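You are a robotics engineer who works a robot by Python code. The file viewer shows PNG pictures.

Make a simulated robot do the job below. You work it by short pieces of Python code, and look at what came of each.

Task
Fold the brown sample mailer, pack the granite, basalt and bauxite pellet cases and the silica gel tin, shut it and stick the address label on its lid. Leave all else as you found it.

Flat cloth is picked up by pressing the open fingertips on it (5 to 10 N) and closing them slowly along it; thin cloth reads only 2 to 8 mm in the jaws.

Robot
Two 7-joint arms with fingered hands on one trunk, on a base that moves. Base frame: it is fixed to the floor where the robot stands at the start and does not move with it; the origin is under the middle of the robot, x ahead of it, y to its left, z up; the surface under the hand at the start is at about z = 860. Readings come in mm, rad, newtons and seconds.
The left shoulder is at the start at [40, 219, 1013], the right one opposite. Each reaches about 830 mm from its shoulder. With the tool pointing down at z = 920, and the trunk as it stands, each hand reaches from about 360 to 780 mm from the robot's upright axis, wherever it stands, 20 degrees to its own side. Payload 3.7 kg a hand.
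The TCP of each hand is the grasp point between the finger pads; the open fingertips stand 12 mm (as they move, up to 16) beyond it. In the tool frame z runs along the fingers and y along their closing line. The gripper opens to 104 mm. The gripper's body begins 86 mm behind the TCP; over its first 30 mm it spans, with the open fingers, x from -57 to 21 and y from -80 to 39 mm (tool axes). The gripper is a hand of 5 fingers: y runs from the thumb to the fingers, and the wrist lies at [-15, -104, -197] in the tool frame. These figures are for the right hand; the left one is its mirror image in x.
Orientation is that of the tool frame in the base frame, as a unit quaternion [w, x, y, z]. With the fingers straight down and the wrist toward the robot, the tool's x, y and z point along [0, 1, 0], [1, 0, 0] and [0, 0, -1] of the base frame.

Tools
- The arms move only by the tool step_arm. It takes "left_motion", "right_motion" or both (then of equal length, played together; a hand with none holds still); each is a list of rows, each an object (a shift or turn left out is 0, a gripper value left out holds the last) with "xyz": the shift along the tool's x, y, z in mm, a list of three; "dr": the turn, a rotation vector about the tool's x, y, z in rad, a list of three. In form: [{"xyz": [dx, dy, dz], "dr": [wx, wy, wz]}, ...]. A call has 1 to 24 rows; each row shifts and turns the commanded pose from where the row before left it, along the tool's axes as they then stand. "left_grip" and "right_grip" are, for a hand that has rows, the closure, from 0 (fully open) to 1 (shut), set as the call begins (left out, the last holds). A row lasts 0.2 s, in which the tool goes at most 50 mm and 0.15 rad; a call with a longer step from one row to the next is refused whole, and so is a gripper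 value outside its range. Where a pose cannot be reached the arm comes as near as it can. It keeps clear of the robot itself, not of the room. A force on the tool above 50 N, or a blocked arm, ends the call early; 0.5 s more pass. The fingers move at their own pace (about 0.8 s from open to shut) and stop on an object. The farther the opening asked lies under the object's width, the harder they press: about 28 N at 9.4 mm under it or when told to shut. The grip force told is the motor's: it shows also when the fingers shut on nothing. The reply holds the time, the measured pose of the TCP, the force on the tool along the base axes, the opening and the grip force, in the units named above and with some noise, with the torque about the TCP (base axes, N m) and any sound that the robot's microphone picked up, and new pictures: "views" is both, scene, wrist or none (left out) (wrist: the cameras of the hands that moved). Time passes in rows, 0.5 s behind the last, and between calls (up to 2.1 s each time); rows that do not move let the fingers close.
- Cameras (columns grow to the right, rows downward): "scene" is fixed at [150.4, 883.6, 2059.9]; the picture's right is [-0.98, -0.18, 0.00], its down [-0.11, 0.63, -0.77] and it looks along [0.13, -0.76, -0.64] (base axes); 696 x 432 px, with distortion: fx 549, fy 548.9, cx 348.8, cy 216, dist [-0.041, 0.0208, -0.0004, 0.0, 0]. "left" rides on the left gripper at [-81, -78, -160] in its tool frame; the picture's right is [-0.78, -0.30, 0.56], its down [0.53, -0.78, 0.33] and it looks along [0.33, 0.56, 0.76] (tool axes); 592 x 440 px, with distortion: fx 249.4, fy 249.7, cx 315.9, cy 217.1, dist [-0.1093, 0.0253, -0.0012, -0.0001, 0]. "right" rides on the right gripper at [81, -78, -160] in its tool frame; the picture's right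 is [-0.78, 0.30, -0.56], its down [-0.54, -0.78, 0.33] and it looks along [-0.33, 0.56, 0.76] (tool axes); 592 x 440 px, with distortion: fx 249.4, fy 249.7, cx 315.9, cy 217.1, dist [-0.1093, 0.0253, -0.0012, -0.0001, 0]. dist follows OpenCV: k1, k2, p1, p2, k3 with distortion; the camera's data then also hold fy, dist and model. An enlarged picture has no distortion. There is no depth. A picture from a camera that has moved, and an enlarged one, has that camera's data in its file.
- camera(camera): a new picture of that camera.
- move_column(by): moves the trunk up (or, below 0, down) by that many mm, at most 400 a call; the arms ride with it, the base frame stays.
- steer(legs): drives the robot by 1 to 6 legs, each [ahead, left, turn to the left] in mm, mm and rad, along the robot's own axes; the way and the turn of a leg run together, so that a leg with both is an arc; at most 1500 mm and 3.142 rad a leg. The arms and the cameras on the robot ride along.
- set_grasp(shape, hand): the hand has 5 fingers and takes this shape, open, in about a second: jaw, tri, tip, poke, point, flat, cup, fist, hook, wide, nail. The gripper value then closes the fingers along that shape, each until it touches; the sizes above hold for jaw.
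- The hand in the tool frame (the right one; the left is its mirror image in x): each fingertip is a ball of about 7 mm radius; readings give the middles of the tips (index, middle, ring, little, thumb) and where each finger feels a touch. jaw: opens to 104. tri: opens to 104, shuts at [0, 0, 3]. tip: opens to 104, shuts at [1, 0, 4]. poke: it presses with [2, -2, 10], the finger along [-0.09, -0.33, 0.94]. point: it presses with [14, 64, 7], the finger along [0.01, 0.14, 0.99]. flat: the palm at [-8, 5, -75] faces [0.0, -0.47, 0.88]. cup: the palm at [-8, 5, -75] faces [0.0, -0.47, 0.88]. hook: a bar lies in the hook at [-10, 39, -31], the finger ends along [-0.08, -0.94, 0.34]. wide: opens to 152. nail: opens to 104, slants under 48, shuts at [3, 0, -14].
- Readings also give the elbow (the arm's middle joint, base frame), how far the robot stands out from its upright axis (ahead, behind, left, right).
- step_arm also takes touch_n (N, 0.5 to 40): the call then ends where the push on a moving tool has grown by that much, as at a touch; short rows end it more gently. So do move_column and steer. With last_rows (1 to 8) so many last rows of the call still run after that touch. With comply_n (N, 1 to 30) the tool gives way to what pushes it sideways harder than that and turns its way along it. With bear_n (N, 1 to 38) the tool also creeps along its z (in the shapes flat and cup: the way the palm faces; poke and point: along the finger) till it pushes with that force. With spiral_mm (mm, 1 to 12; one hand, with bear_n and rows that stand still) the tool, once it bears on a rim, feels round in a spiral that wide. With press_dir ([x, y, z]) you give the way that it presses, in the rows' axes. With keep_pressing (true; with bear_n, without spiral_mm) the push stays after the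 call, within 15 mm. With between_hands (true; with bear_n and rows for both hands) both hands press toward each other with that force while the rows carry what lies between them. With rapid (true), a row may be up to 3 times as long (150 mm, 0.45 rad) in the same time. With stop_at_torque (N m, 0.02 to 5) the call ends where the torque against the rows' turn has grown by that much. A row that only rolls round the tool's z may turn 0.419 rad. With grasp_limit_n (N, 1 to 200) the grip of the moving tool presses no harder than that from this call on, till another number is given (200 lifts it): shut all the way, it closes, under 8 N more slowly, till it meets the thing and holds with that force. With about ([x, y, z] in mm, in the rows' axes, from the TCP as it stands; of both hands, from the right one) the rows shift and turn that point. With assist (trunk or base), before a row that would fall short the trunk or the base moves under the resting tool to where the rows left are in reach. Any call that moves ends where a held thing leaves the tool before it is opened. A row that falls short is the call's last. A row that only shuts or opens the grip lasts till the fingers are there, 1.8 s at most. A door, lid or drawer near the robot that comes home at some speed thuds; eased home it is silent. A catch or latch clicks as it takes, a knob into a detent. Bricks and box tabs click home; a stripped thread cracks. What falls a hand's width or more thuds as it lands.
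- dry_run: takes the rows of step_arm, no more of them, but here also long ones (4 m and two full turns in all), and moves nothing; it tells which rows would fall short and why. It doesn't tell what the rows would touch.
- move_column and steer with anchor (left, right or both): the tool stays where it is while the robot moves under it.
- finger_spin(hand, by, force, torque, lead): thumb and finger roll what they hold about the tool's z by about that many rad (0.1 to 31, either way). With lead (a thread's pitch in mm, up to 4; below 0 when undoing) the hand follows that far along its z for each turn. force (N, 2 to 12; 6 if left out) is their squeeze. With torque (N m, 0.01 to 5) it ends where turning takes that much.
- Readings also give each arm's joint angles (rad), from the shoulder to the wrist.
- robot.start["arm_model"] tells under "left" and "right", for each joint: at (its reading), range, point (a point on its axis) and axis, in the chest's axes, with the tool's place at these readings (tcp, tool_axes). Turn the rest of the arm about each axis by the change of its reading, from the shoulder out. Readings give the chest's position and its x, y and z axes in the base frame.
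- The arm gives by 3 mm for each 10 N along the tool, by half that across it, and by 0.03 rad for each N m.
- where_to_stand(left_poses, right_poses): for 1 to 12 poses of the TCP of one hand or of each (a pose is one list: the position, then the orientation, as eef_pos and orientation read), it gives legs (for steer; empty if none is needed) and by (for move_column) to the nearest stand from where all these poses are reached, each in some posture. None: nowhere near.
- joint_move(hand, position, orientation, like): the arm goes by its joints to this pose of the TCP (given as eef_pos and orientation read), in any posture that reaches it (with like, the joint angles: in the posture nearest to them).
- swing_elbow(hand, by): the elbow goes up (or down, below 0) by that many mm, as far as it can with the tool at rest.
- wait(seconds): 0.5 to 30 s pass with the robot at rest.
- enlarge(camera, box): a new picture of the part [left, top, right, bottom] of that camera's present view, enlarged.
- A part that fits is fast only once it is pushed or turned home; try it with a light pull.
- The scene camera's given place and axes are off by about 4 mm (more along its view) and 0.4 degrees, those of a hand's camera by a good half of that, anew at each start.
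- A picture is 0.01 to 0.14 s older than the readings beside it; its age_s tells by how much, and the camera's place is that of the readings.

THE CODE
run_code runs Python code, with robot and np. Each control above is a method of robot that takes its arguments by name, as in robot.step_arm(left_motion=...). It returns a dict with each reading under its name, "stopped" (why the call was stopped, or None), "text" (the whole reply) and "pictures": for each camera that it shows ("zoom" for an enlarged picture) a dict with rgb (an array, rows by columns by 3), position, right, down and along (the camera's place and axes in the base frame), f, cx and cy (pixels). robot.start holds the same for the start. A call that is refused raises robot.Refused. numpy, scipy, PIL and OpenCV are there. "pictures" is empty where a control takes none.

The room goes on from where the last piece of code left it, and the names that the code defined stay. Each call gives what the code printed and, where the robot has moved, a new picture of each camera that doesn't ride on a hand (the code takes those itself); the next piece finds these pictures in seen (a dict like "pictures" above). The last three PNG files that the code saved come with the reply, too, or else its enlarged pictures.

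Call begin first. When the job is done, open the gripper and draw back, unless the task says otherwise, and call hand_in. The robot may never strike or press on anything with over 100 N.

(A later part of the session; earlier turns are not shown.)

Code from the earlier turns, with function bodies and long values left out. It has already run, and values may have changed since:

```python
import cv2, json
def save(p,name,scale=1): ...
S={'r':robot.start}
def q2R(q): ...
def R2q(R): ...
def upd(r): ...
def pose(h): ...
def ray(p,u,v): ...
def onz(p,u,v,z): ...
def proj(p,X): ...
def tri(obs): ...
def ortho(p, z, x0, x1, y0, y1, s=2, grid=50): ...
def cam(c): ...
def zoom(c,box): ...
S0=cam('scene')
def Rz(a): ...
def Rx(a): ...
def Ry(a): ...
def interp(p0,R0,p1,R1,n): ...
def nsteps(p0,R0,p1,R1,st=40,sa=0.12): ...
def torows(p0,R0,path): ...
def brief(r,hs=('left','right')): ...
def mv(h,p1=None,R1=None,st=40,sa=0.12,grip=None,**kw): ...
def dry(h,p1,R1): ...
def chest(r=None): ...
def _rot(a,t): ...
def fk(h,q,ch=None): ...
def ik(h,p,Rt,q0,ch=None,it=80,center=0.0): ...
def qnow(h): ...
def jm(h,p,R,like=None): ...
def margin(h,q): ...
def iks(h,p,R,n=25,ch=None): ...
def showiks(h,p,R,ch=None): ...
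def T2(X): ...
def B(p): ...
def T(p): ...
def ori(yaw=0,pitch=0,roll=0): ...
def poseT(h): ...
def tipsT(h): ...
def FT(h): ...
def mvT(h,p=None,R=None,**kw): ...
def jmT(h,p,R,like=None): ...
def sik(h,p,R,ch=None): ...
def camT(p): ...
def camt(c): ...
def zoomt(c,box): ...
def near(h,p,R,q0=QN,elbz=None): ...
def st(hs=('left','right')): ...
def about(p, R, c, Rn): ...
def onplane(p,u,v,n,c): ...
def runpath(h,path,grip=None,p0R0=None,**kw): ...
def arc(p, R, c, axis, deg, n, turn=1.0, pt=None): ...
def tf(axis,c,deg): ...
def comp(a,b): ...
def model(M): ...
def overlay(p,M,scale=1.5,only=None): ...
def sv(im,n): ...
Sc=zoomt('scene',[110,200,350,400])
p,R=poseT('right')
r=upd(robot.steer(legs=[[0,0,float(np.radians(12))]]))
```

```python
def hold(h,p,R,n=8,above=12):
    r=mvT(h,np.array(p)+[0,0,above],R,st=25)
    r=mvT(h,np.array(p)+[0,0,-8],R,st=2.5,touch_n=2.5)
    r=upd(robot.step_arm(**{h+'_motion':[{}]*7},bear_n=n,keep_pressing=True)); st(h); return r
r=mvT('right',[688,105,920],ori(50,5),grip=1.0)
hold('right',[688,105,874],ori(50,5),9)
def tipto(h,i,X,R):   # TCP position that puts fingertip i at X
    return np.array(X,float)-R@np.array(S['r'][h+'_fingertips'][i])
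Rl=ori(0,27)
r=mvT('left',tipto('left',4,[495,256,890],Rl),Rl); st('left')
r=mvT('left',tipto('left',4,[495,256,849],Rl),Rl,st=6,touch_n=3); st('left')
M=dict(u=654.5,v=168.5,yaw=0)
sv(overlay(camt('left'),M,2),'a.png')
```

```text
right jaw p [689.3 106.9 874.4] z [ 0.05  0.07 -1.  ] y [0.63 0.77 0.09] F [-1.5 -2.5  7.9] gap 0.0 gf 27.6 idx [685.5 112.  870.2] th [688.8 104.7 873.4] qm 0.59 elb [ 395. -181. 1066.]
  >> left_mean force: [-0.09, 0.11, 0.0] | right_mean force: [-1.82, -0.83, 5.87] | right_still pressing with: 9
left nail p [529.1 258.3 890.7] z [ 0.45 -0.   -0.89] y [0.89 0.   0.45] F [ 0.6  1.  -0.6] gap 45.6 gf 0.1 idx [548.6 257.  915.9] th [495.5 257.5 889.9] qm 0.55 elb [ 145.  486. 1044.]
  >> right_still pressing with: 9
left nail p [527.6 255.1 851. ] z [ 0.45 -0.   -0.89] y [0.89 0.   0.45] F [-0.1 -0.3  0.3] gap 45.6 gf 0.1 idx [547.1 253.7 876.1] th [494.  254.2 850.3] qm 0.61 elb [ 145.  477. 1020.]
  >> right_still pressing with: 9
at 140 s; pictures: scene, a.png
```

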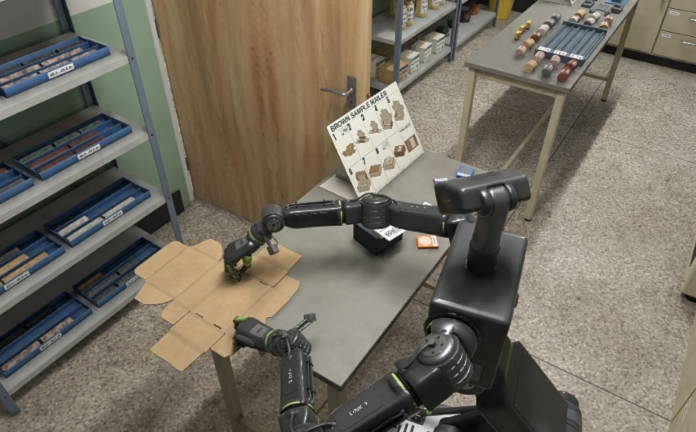

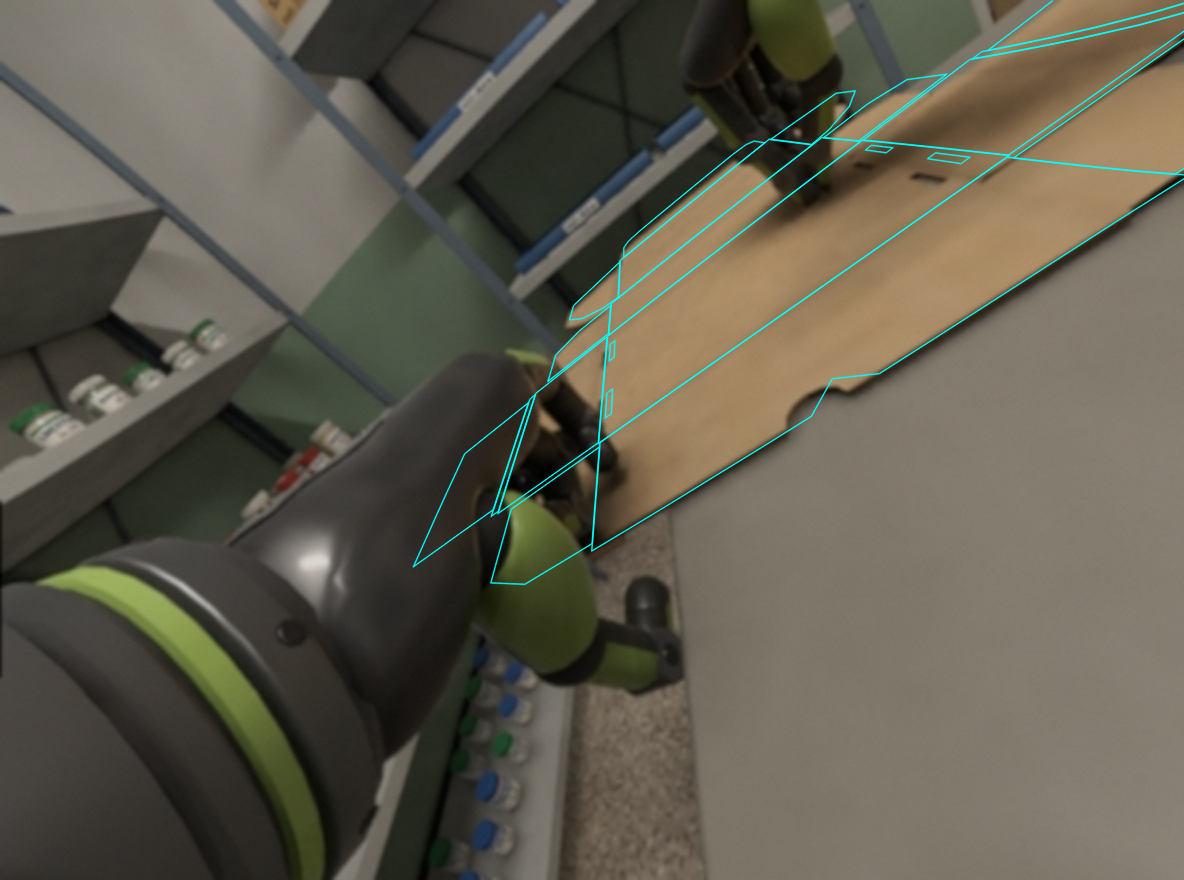

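```python
Lc=camt('left')
for n,uv in dict(notchL=(787,427),notchR=(848,389),slotR_f=(928,178),slotR_b=(865,166),wallR=(1131,212),edge1=(668,510),edge2=(705,880),fe=(610,543)).items(): print(n,onz(Lc,uv[0]/2,uv[1]/2,862.5 if 'edge' not in n else 860).round(1))
Sc=zoomt('scene',[130,220,310,380]); sv(overlay(Sc,M,1.8),'a.png')
sv(overlay(camt('right'),M,2),'b.png')
```

```text
notchL [516.  187.9 862.5]
notchR [515.9 166.6 862.5]
slotR_f [612.6  85.1 862.5]
slotR_b [677.1  85.8 862.5]
wallR [514.2  81.8 862.5]
edge1 [514.8 236.4 860. ]
edge2 [412.  236.5 860. ]
fe [512.4 260.2 862.5]
at 140 s; pictures: a.png, b.png
```

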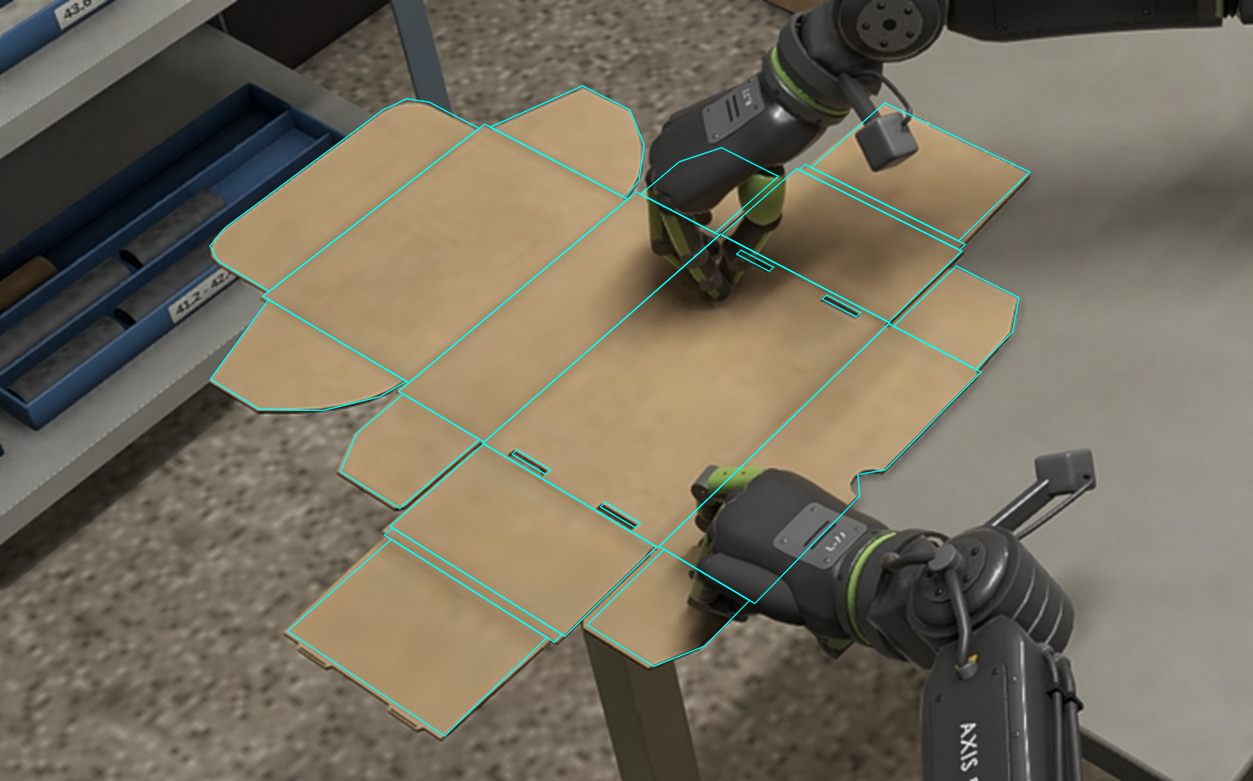

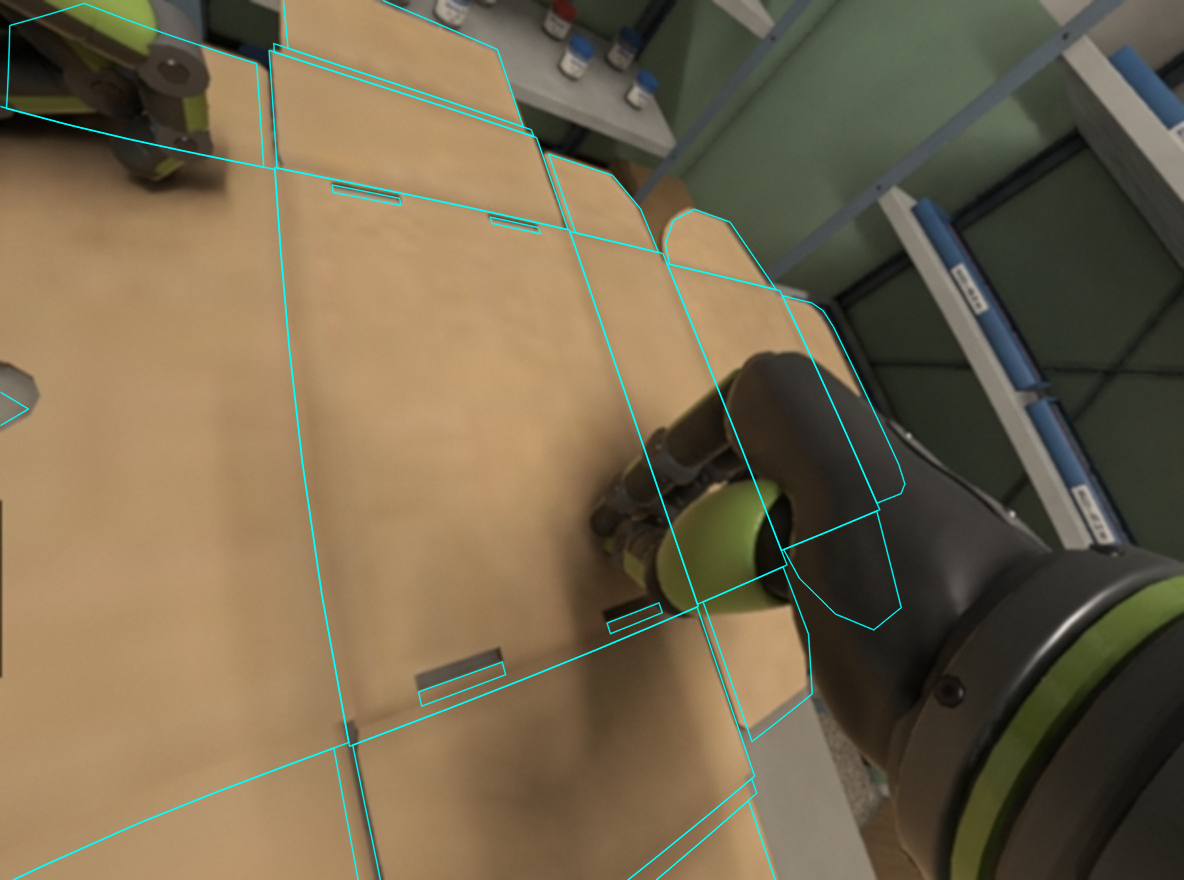

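```python
def Fm(h,s=0.6):
    r=upd(robot.wait(seconds=s)); 
    import re
    m=re.search(h+r'_mean force: (\[.*?\])',r['text'])
    return T(json.loads(m.group(1))) if m else FT(h)
def fpos(th,r=58,off=10,hu=585.7,v=257):
    a=np.radians(th); return np.array([hu-r*np.cos(a)-off*np.sin(a),v,862+r*np.sin(a)-off*np.cos(a)])
r=mvT('left',tipto('left',4,[527,257,848],Rl),Rl,st=5,touch_n=3); st('left'); print(Fm('left'))
for a0,a1 in ((0,15),(15,30),(30,45),(45,60)):
    path=[(tipto('left',4,fpos(a),Rl),Rl) for a in np.linspace(a0,a1,5)[1:]]
    r=runpath('left',path,touch_n=8); print(a1,tipsT('left')[4].round(1),Fm('left').round(2),FT('right').round(1),r['stopped'])
M=dict(u=654.5,v=171,yaw=0,F=60)
sv(overlay(camt('right'),M,2),'b.png')
sv(overlay(zoomt('scene',[130,220,310,380]),M,1.8),'a.png')
```

```text
left nail p [561.6 257.7 848.1] z [ 0.46  0.   -0.89] y [ 0.89 -0.01  0.46] F [-0.7 -0.1 -0.1] gap 45.6 gf 0.0 idx [581.  256.  873.4] th [528.  257.1 847.1] qm 0.74 elb [ 165.  470. 1025.]
  >> right_still pressing with: 9
[-0.162 -0.08   0.12 ]
15 [526.6 258.5 866.8] [-0.11  0.36 -2.18] [-0.2 -1.2 10.4] None
30 [529.9 256.2 882.9] [-1.91  1.54 -2.59] [ 1.8 -2.4  9.6] None
45 [537.3 259.8 893.5] [-2.49  1.44 -2.61] [1.9 0.3 9.1] None
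60 [546.5 258.8 905.5] [-3.23  1.76 -3.08] [5.1 1.3 9.3] None
at 153 s; pictures: scene, b.png, a.png
```

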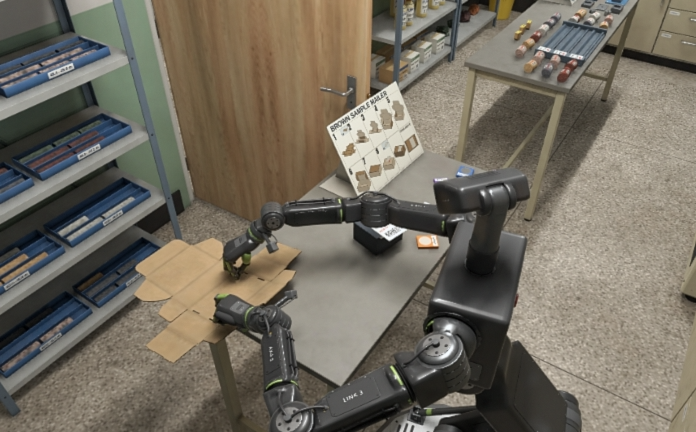

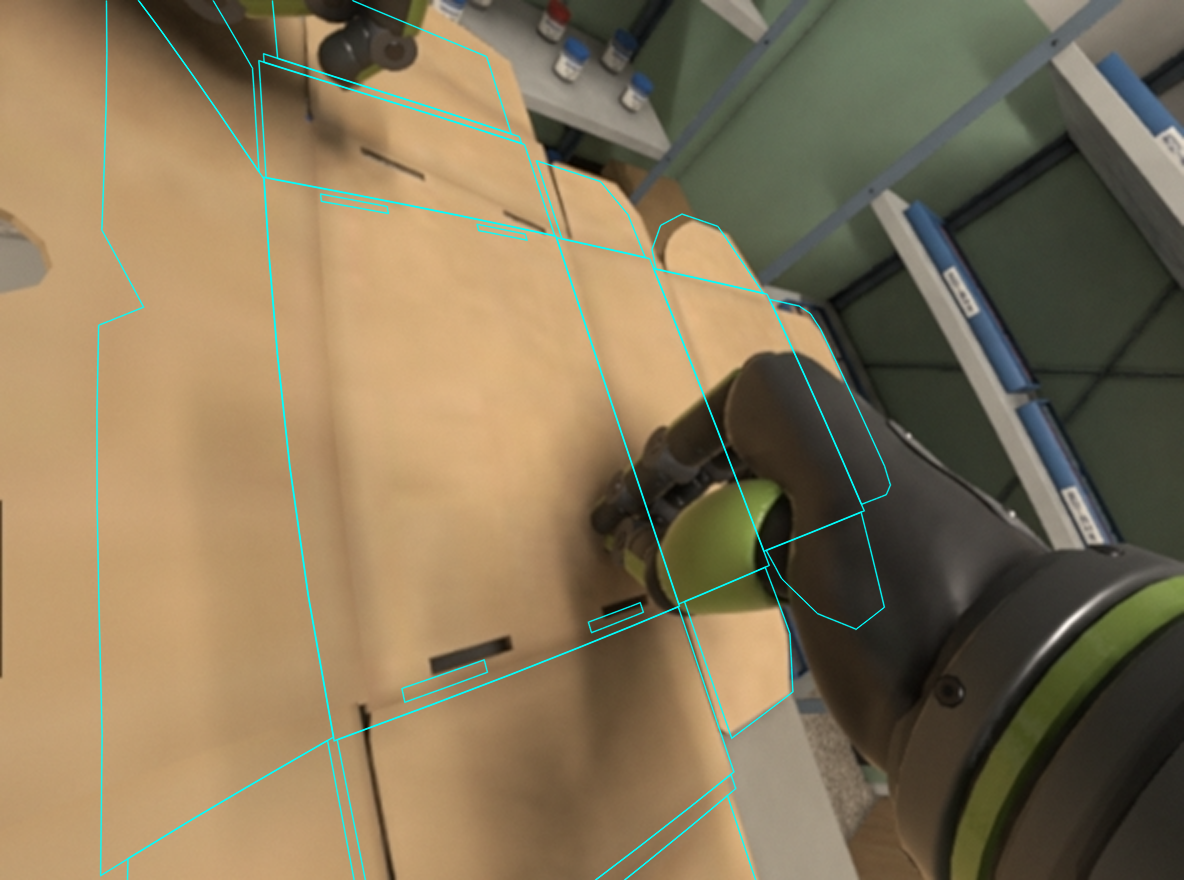

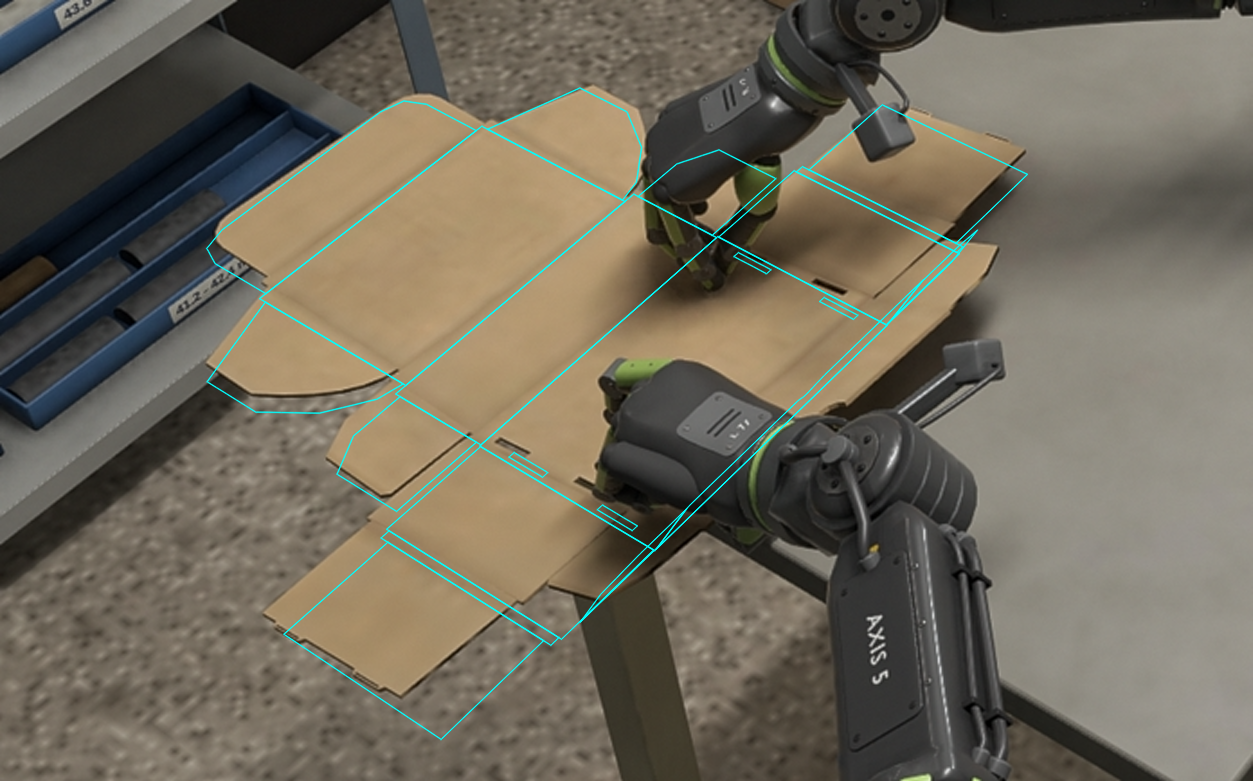

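```python
path=[(tipto('left',4,fpos(a),Rl),Rl) for a in np.linspace(60,0,11)[1:]]
r=runpath('left',path); st()
r=mvT('left',tipto('left',4,[490,258,850],Rl),Rl,st=10); st('left')
M=dict(u=654.5,v=171,yaw=0,F=10)
sv(overlay(camt('right'),M,2),'b.png')
sv(overlay(zoomt('scene',[130,220,310,380]),M,1.8),'a.png')
```

```text
left nail p [562.5 257.4 853.2] z [ 0.45  0.   -0.89] y [0.89 0.01 0.45] F [-0.6 -1.  -0.4] gap 45.6 gf 0.0 idx [582.  256.1 878.4] th [529.4 257.4 852.7] qm 0.73 elb [ 162.  467. 1022.]
right jaw p [690.1 105.9 874.8] z [ 0.06  0.07 -1.  ] y [0.63 0.77 0.09] F [ 0.1 -1.5  7.6] gap 0.0 gf 28.1 idx [687.1 111.6 871. ] th [691.2 105.5 874.9] qm 0.60 elb [ 394. -184. 1064.]
  >> right_still pressing with: 9
left nail p [521.3 256.3 850.4] z [ 0.46  0.   -0.89] y [0.89 0.   0.46] F [-0.8  0.4 -0.3] gap 46.0 gf 0.1 idx [540.6 254.9 875.7] th [486.1 255.3 849.3] qm 0.58 elb [ 138.  480. 1026.]
  >> right_still pressing with: 9
at 158 s; pictures: scene, b.png, a.png
```

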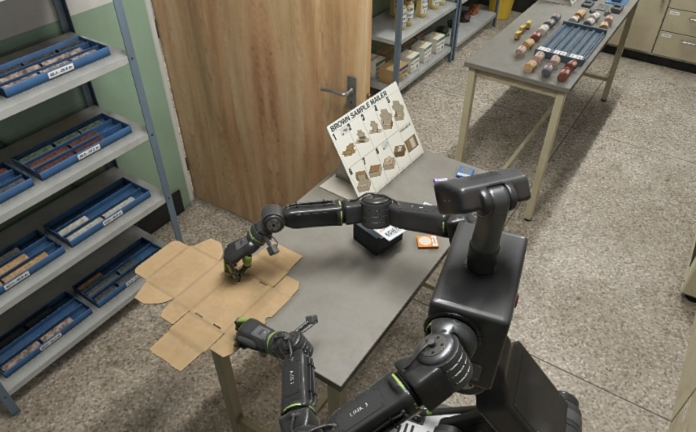

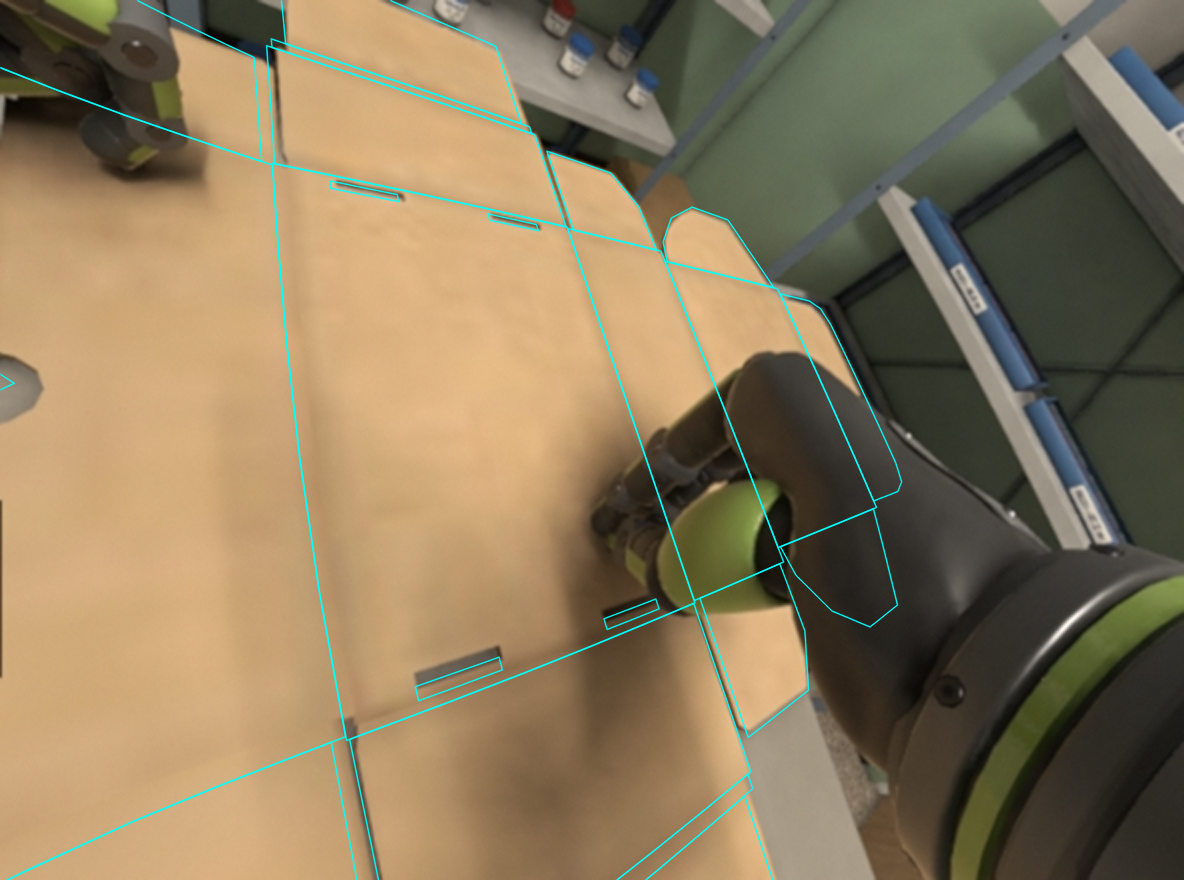

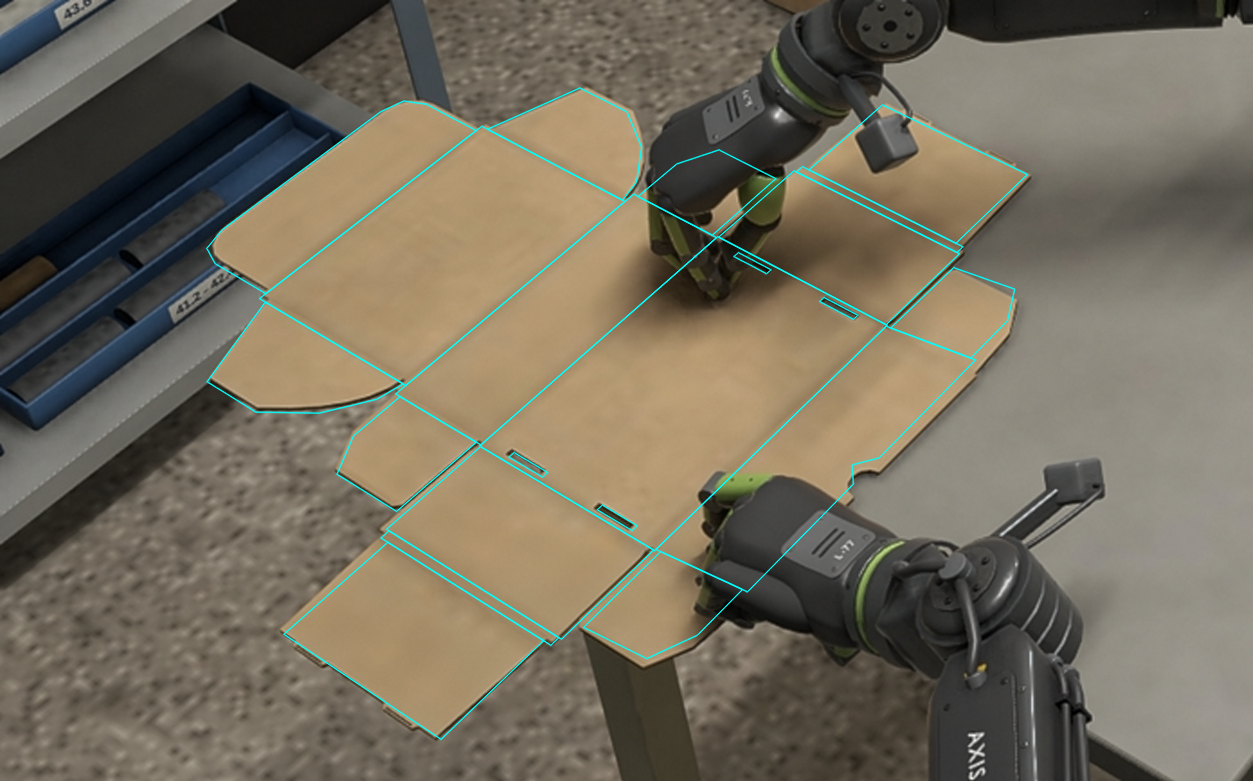

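```python
r=mvT('left',[500,300,930],Rl)
p,R=poseT('right'); r=mvT('right',p+[0,0,50],R)
upd(robot.set_grasp(shape='jaw',hand='left'))
r=mvT('left',[560,350,940],ori(0,15),grip=1.0); st()
near('left',[738,362,862],ori(0,15),qnow('left'))
near('right',[738,-30,872],ori(10,5),qnow('right'))
for pp in ([525,170,874],[490,200,874]):
    near('right',pp,ori(80,5),qnow('right'))
print(S['r']['left_fingertips'],S['r']['right_fingertips'])
```

```text
left jaw p [560.9 353.1 939.1] z [ 0.26  0.   -0.96] y [0.96 0.   0.26] F [ 0.5 -0.4 -0.4] gap 76.2 gf 0.1 idx [603.9 347.6 947. ] th [518.3 353.7 924.7] qm 0.83 elb [ 142.  500. 1104.]
right jaw p [688.4 105.6 917.7] z [ 0.05  0.06 -1.  ] y [0.64 0.77 0.08] F [0.1 0.8 0.1] gap 0.0 gf 27.9 idx [685.6 112.5 914.3] th [689.5 105.2 917.8] qm 0.61 elb [ 398. -188. 1088.]
left [ 1.384  0.032 -1.316  0.055  1.725 -0.529 -0.51 ] err 32.7 0.064 m 0.02 elb [ 304.  283. 1080.]
right [ 1.341  0.423 -1.361  0.986  0.869 -0.953  0.736] err 0.0 0.000 m 0.82 elb [ 395. -252. 1072.]
right [ 1.233  0.298 -1.271  1.333  1.388 -0.959 -0.267] err 0.0 0.000 m 0.70 elb [ 390. -215. 1039.]
right [ 1.24   0.25  -1.319  1.407  1.298 -0.942 -0.108] err 0.0 0.000 m 0.65 elb [ 390. -199. 1039.]
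[[-5.6, 43.5, 3.6], [10.6, 46.0, 4.2], [27.4, 44.9, 0.1], [42.5, 54.3, -18.5], [0.6, -44.9, 2.7]] [[6.5, 3.3, 3.7], [-11.2, 2.0, 3.2], [-27.3, 3.0, 0.3], [-43.5, 4.7, -11.4], [-1.1, 0.4, -0.1]]
at 163 s; pictures: scene
```

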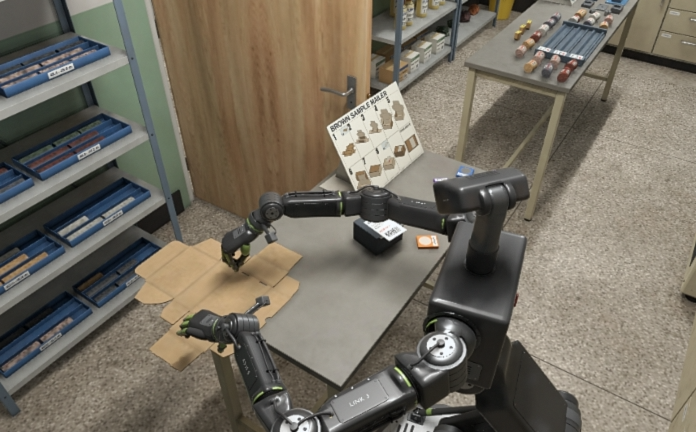

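```python
upd(robot.set_grasp(shape='point',hand='left'))
r=mvT('right',[660,-20,930],ori(10,0))
upd(robot.set_grasp(shape='point',hand='right')); st()
print(S['r']['left_fingertips'],S['r']['right_fingertips'])
Rl=ori(0,5); Rr=ori(10,0)
near('left',tipto('left',0,[736,360,860],Rl),Rl,qnow('left'))
near('right',tipto('right',0,[736,-20,867],Rr),Rr,qnow('right'))
```

```text
left point p [562.2 350.4 938.9] z [ 0.26  0.   -0.96] y [0.96 0.   0.26] F [-0.9  0.3 -0.2] gap 0.0 gf 0.0 idx [622.9 336.4 955.6] th [584.6 331.9 972.9] qm 0.83 elb [ 143.  499. 1107.]
right point p [658.9 -19.9 931.1] z [ 0.  0. -1.] y [0.99 0.17 0.  ] F [ 1.   0.3 -0.1] gap 0.0 gf 0.0 idx [721.7   5.3 932.3] th [689.1   4.3 958.3] qm 0.75 elb [ 386. -292. 1100.]
[[-14.1, 62.9, -0.2], [9.7, -7.3, -57.1], [24.4, -9.1, -63.0], [37.5, -10.1, -66.5], [-18.5, 30.5, -27.0]] [[14.2, 66.2, -1.0], [-10.7, -7.5, -55.6], [-24.6, -9.9, -58.8], [-37.4, -10.6, -60.3], [18.8, 33.9, -27.1]]
left [ 1.381  0.397 -1.486  0.675  1.38  -0.709  0.103] err 0.0 0.000 m 0.64 elb [ 261.  389. 1082.]
right [ 1.315  0.577 -1.387  1.31   0.875 -1.099  0.872] err 0.0 0.000 m 0.91 elb [ 381. -301. 1073.]
at 170 s; pictures: scene
```

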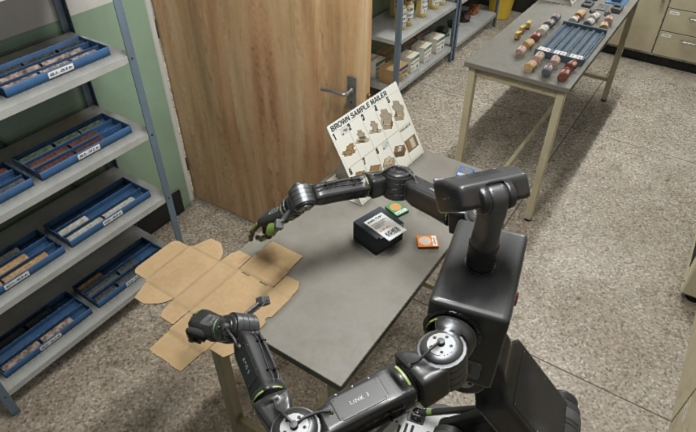

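```python
r=mvT('left',tipto('left',0,[738,362,885],Rl),Rl)
r=mvT('left',tipto('left',0,[738,362,860],Rl),Rl,st=4,touch_n=2); st('left')
r=mvT('right',tipto('right',0,[738,-22,885],Rr),Rr)
r=mvT('right',tipto('right',0,[738,-22,860],Rr),Rr,st=2.5,touch_n=2); st('right')
sv(overlay(camt('left'),M,1.5),'b.png')
sv(overlay(camt('right'),M,1.5),'a.png')
```

```text
left point p [674.2 378.6 853.2] z [ 0.08 -0.   -1.  ] y [ 1.   -0.    0.08] F [ 0.1  0.1 -0.2] gap 0.0 gf 0.0 idx [736.8 364.3 858.7] th [702.3 360.2 882.7] qm 0.63 elb [ 258.  387. 1078.]
right point p [678.4 -45.4 865.7] z [ 0. -0. -1.] y [0.98 0.18 0.  ] F [-0.   0.3  1. ] gap 96.0 gf 0.1 idx [738.4 -20.2 866.1] th [706.4 -22.5 892.5] qm 0.90 elb [ 382. -304. 1068.]
STOPPED: stopped in row 10 (right hand): the force on the tool changed by as much as was asked; the commanded pose now lies on the row's line, as far along as the tool got
  >> right_touch: [[13.6, 62.7, 6.3], -, -, -, -] | stopped in row 10 (right hand): the force on the tool changed by as much as was asked; the commanded pose now lies on the row's line, as far along as the tool got
at 178 s; pictures: scene, b.png, a.png
```

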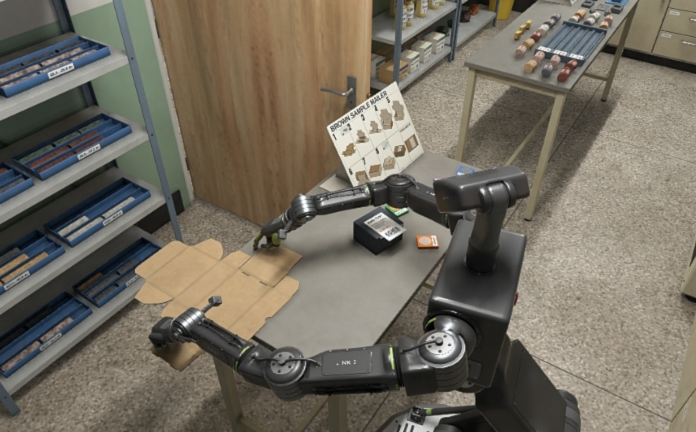

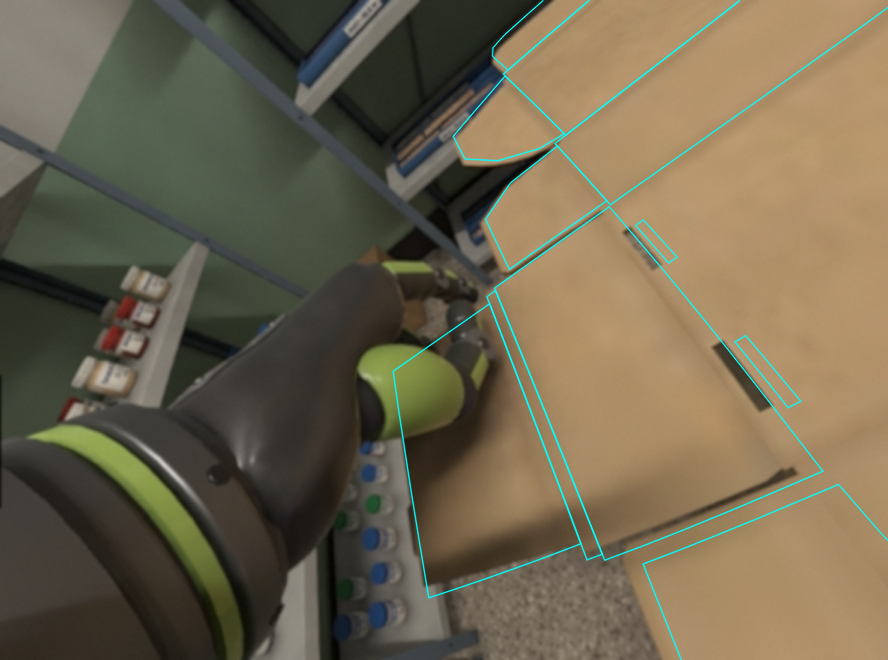

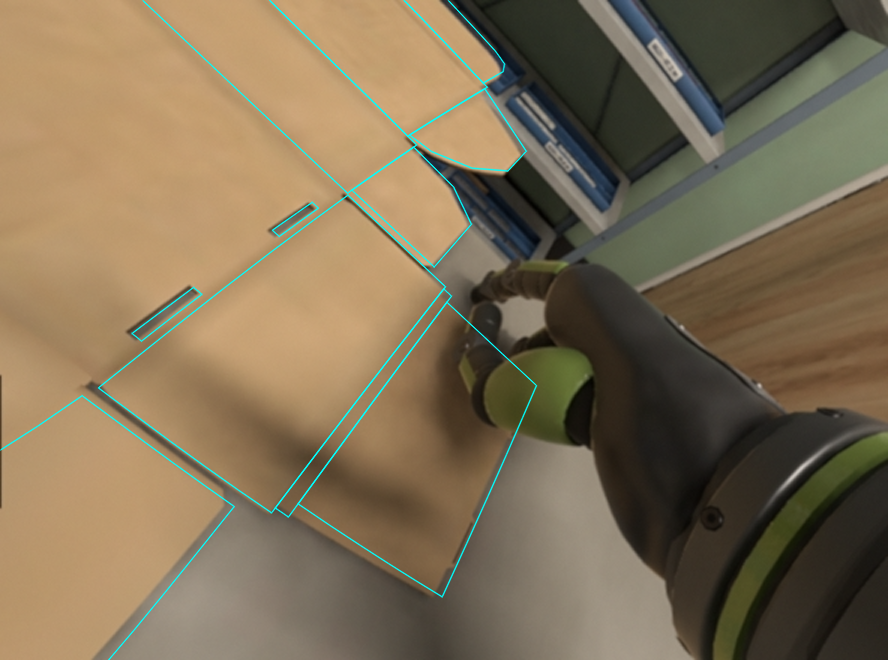

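```python
def run2(pl,pr,gl=None,gr=None,**kw):
    n=max(len(pl),len(pr)); pl=pl+[pl[-1]]*(n-len(pl)); pr=pr+[pr[-1]]*(n-len(pr))
    a=torows(*poseT('left'),pl); b=torows(*poseT('right'),pr)
    if gl is not None: kw['left_grip']=gl
    if gr is not None: kw['right_grip']=gr
    for i in range(0,n,24):
        r=upd(robot.step_arm(left_motion=a[i:i+24],right_motion=b[i:i+24],**kw))
        if r['stopped']: break
    return r
def line(h,dp,n,R1=None):
    p,R=poseT(h); return interp(p,R,p+np.array(dp,float),R if R1 is None else R1,n)
r=run2(line('left',[-110,0,0],20),line('right',[-112,0,0.3],20),touch_n=6); st()
r=run2(line('left',[8,0,0],1),line('right',[8,0,0],1))
r=run2(line('left',[0,0,70],3),line('right',[0,0,70],3))
Sc=zoomt('scene',[110,200,350,400])
sv(ortho(Sc,862,300,1000,-250,550,1.3),'a.png')
```

```text
left point p [562.2 378.7 854.1] z [ 0.08 -0.   -1.  ] y [ 1.   -0.    0.08] F [-0.6 -0.5 -0.1] gap 0.0 gf 0.1 idx [624.8 364.4 859.6] th [590.3 360.2 883.6] qm 1.08 elb [ 166.  485. 1081.]
right point p [566.2 -47.  866.3] z [-0. -0. -1.] y [ 0.98  0.18 -0.01] F [0.4 0.3 0.9] gap 96.0 gf 0.0 idx [624.9 -21.7 866.7] th [594.5 -23.9 892.8] qm 0.69 elb [ 355. -352. 1067.]
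  >> right_touch: [[14.3, 60.6, 5.4], -, -, -, -]
at 186 s; pictures: scene, a.png
```

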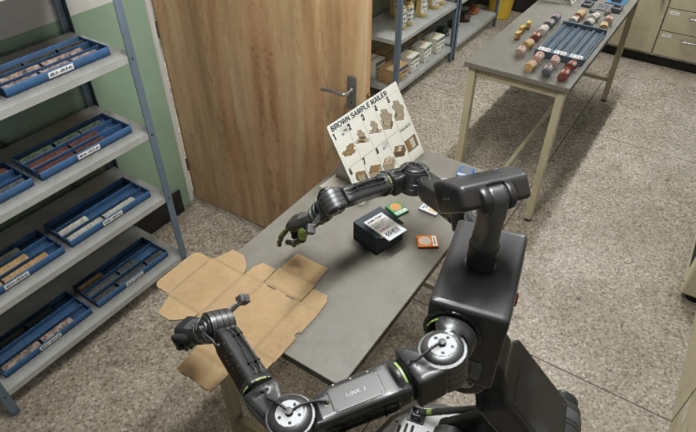

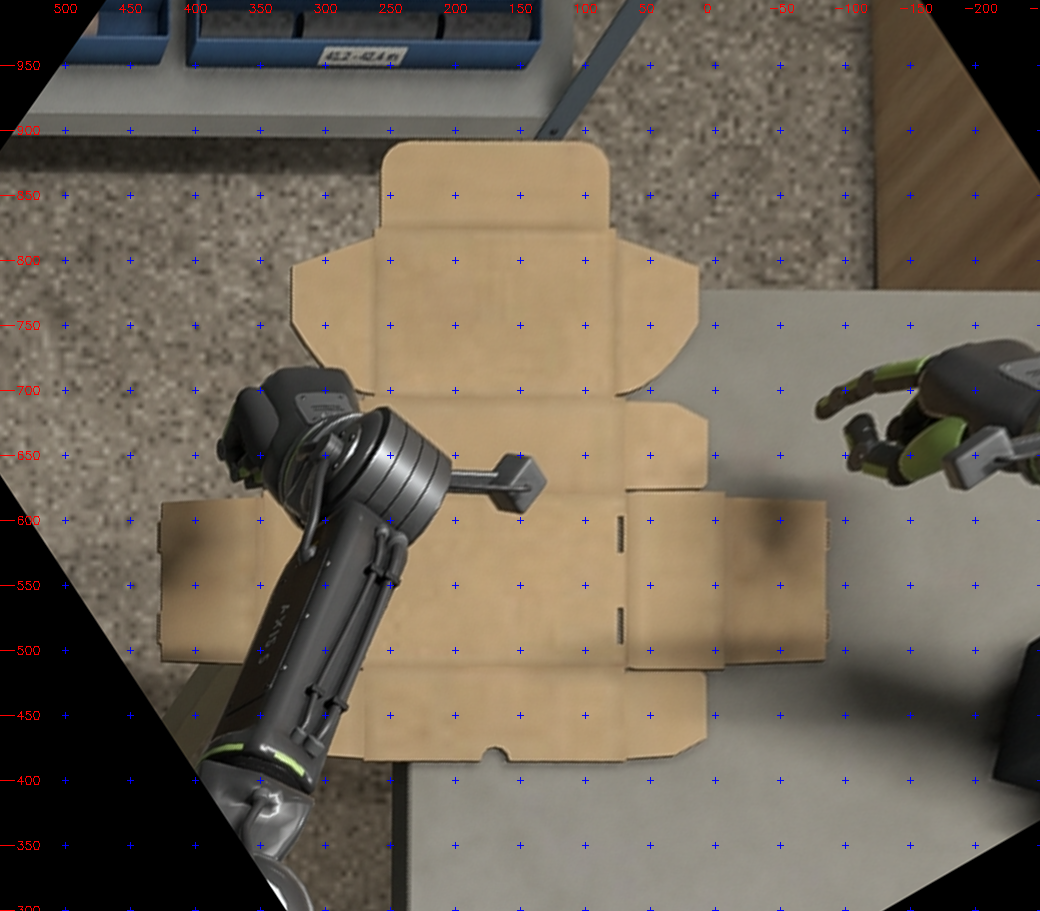

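```python
Rl=ori(-8,25)
r=mvT('left',[450,290,930],Rl); upd(robot.set_grasp(shape='nail',hand='left'))
r=upd(robot.step_arm(left_motion=[{}]*4,left_grip=0.56)); st('left')
upd(robot.set_grasp(shape='jaw',hand='right'))
Rr=ori(78,3)
r=mvT('right',[548,160,925],Rr,grip=1.0); st('right')
r=mvT('right',[548,160,884],Rr,st=20)
r=mvT('right',[548,160,866],Rr,st=2.5,touch_n=2.5)
r=upd(robot.step_arm(right_motion=[{}]*10,bear_n=20,keep_pressing=True)); st('right'); print(r['right_fingertips'])
r=mvT('left',tipto('left',4,[396,259,890],Rl),Rl); 
r=mvT('left',tipto('left',4,[396,259,849],Rl),Rl,st=6,touch_n=3); st('left')
M=dict(u=553.5,v=171,yaw=0,F=0)
sv(overlay(camt('left'),M,1.5),'b.png')
```

```text
left nail p [451.2 289.6 931.2] z [ 0.42 -0.06 -0.91] y [ 0.9  -0.13  0.42] F [-0.4  0.2  0.6] gap 45.4 gf 0.1 idx [472.5 285.5 956.5] th [417.7 293.  931.6] qm 0.30 elb [  62.  529. 1088.]
  >> left_mean force: [0.06, -0.1, -0.02] | right_mean force: [0.16, 0.15, 0.21]
right jaw p [548.8 160.9 928.2] z [ 0.02  0.06 -1.  ] y [0.21 0.98 0.06] F [ 0.2 -0.1  0.5] gap 37.5 gf 0.0 idx [546.7 181.4 925.2] th [542.8 131.1 923.1] qm 0.69 elb [ 397. -212. 1081.]
right jaw p [547.1 164.9 873.9] z [ 0.01  0.07 -1.  ] y [0.2  0.98 0.07] F [-0.5 -1.3 19.7] gap 0.0 gf 28.4 idx [541.6 167.8 871. ] th [549.4 165.  872.7] qm 0.67 elb [ 392. -210. 1051.]
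  >> left_mean force: [0.01, -0.06, 0.22] | right_mean force: [-1.11, -0.03, 16.24] | right_still pressing with: 20
[[6.0, 1.6, 3.0], [-12.9, 0.7, 2.9], [-26.9, 2.7, 0.0], [-43.7, 40.3, -11.1], [-2.2, 0.5, 1.2]]
left nail p [429.  256.2 846.5] z [ 0.42 -0.07 -0.91] y [ 0.9  -0.13  0.42] F [ 0.3 -0.2  0.6] gap 45.5 gf 0.1 idx [450.2 252.2 871.8] th [395.5 259.9 846.9] qm 0.32 elb [  68.  512. 1038.]
  >> right_still pressing with: 20
at 202 s; pictures: scene, b.png
```

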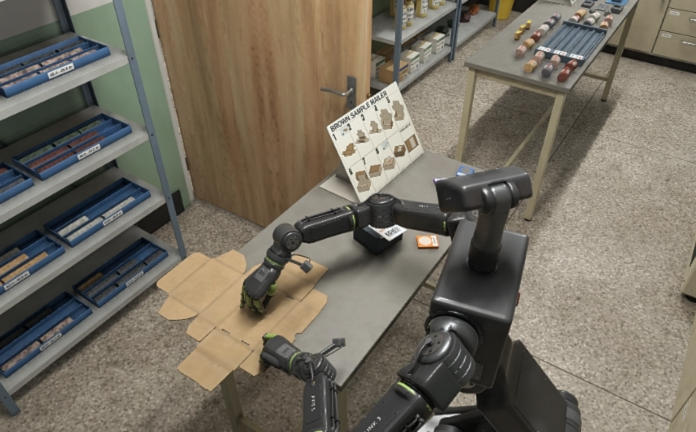

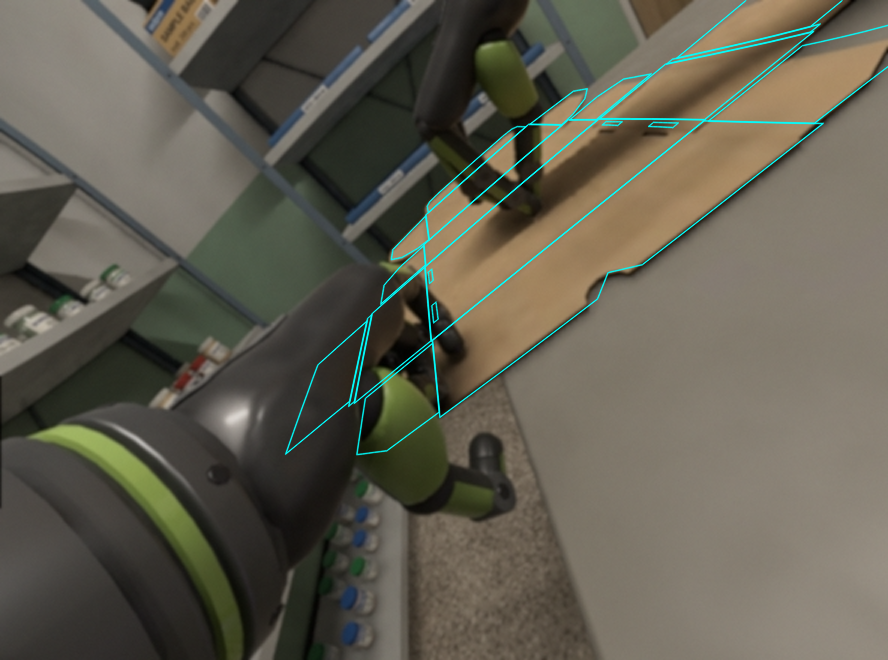

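```python
def fpos(th,r=58,off=10,hu=484.7,v=258):
    a=np.radians(th); return np.array([hu-r*np.cos(a)-off*np.sin(a),v,862+r*np.sin(a)-off*np.cos(a)])
r=mvT('left',tipto('left',4,[426,258,848],Rl),Rl,st=6,touch_n=3); st('left')
for a0 in range(0,90,15):
    path=[(tipto('left',4,fpos(a),Rl),Rl) for a in np.linspace(a0,a0+15,5)[1:]]
    r=runpath('left',path,touch_n=8); s_=r['stopped']; print(a0+15,tipsT('left')[4].round(1),Fm('left').round(2),FT('right').round(1),poseT('right')[0].round(1),s_)
    if s_: break
M=dict(u=553.5,v=171,yaw=0,F=90)
sv(overlay(camt('right'),M,2),'b.png')
sv(overlay(zoomt('scene',[150,240,340,400]),M,1.8),'a.png')
```

```text
left nail p [458.5 254.5 849. ] z [ 0.42 -0.06 -0.91] y [ 0.9  -0.12  0.42] F [0.1 0.  0.3] gap 45.5 gf 0.0 idx [479.8 250.7 874.3] th [425.  257.9 849.4] qm 0.41 elb [  91.  507. 1035.]
  >> right_still pressing with: 20
15 [428.2 258.7 864.8] [-0.13 -0.1  -3.01] [-2.9 -0.3 19.9] [547.1 164.9 873.9] None
30 [429.  257.4 880.8] [-0.38  0.24 -4.95] [-3.  -0.1 19.2] [547.1 165.  873.9] None
45 [435.9 259.2 896.8] [-1.02 -0.72 -4.59] [-2.6 -0.5 20.2] [547.1 165.  873.9] None
60 [446.6 259.  904.8] [-2.42  1.21 -3.37] [-1.3  0.1 20. ] [547.2 165.  873.9] None
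75 [459.7 257.8 916.6] [-2.57  0.69 -2.8 ] [-2.  -0.3 19.9] [547.2 165.  873.9] None
90 [473.5 257.  920.7] [-4.17  0.34 -1.16] [-1.   0.2 19. ] [547.3 165.1 873.9] None
at 215 s; pictures: scene, b.png, a.png
```

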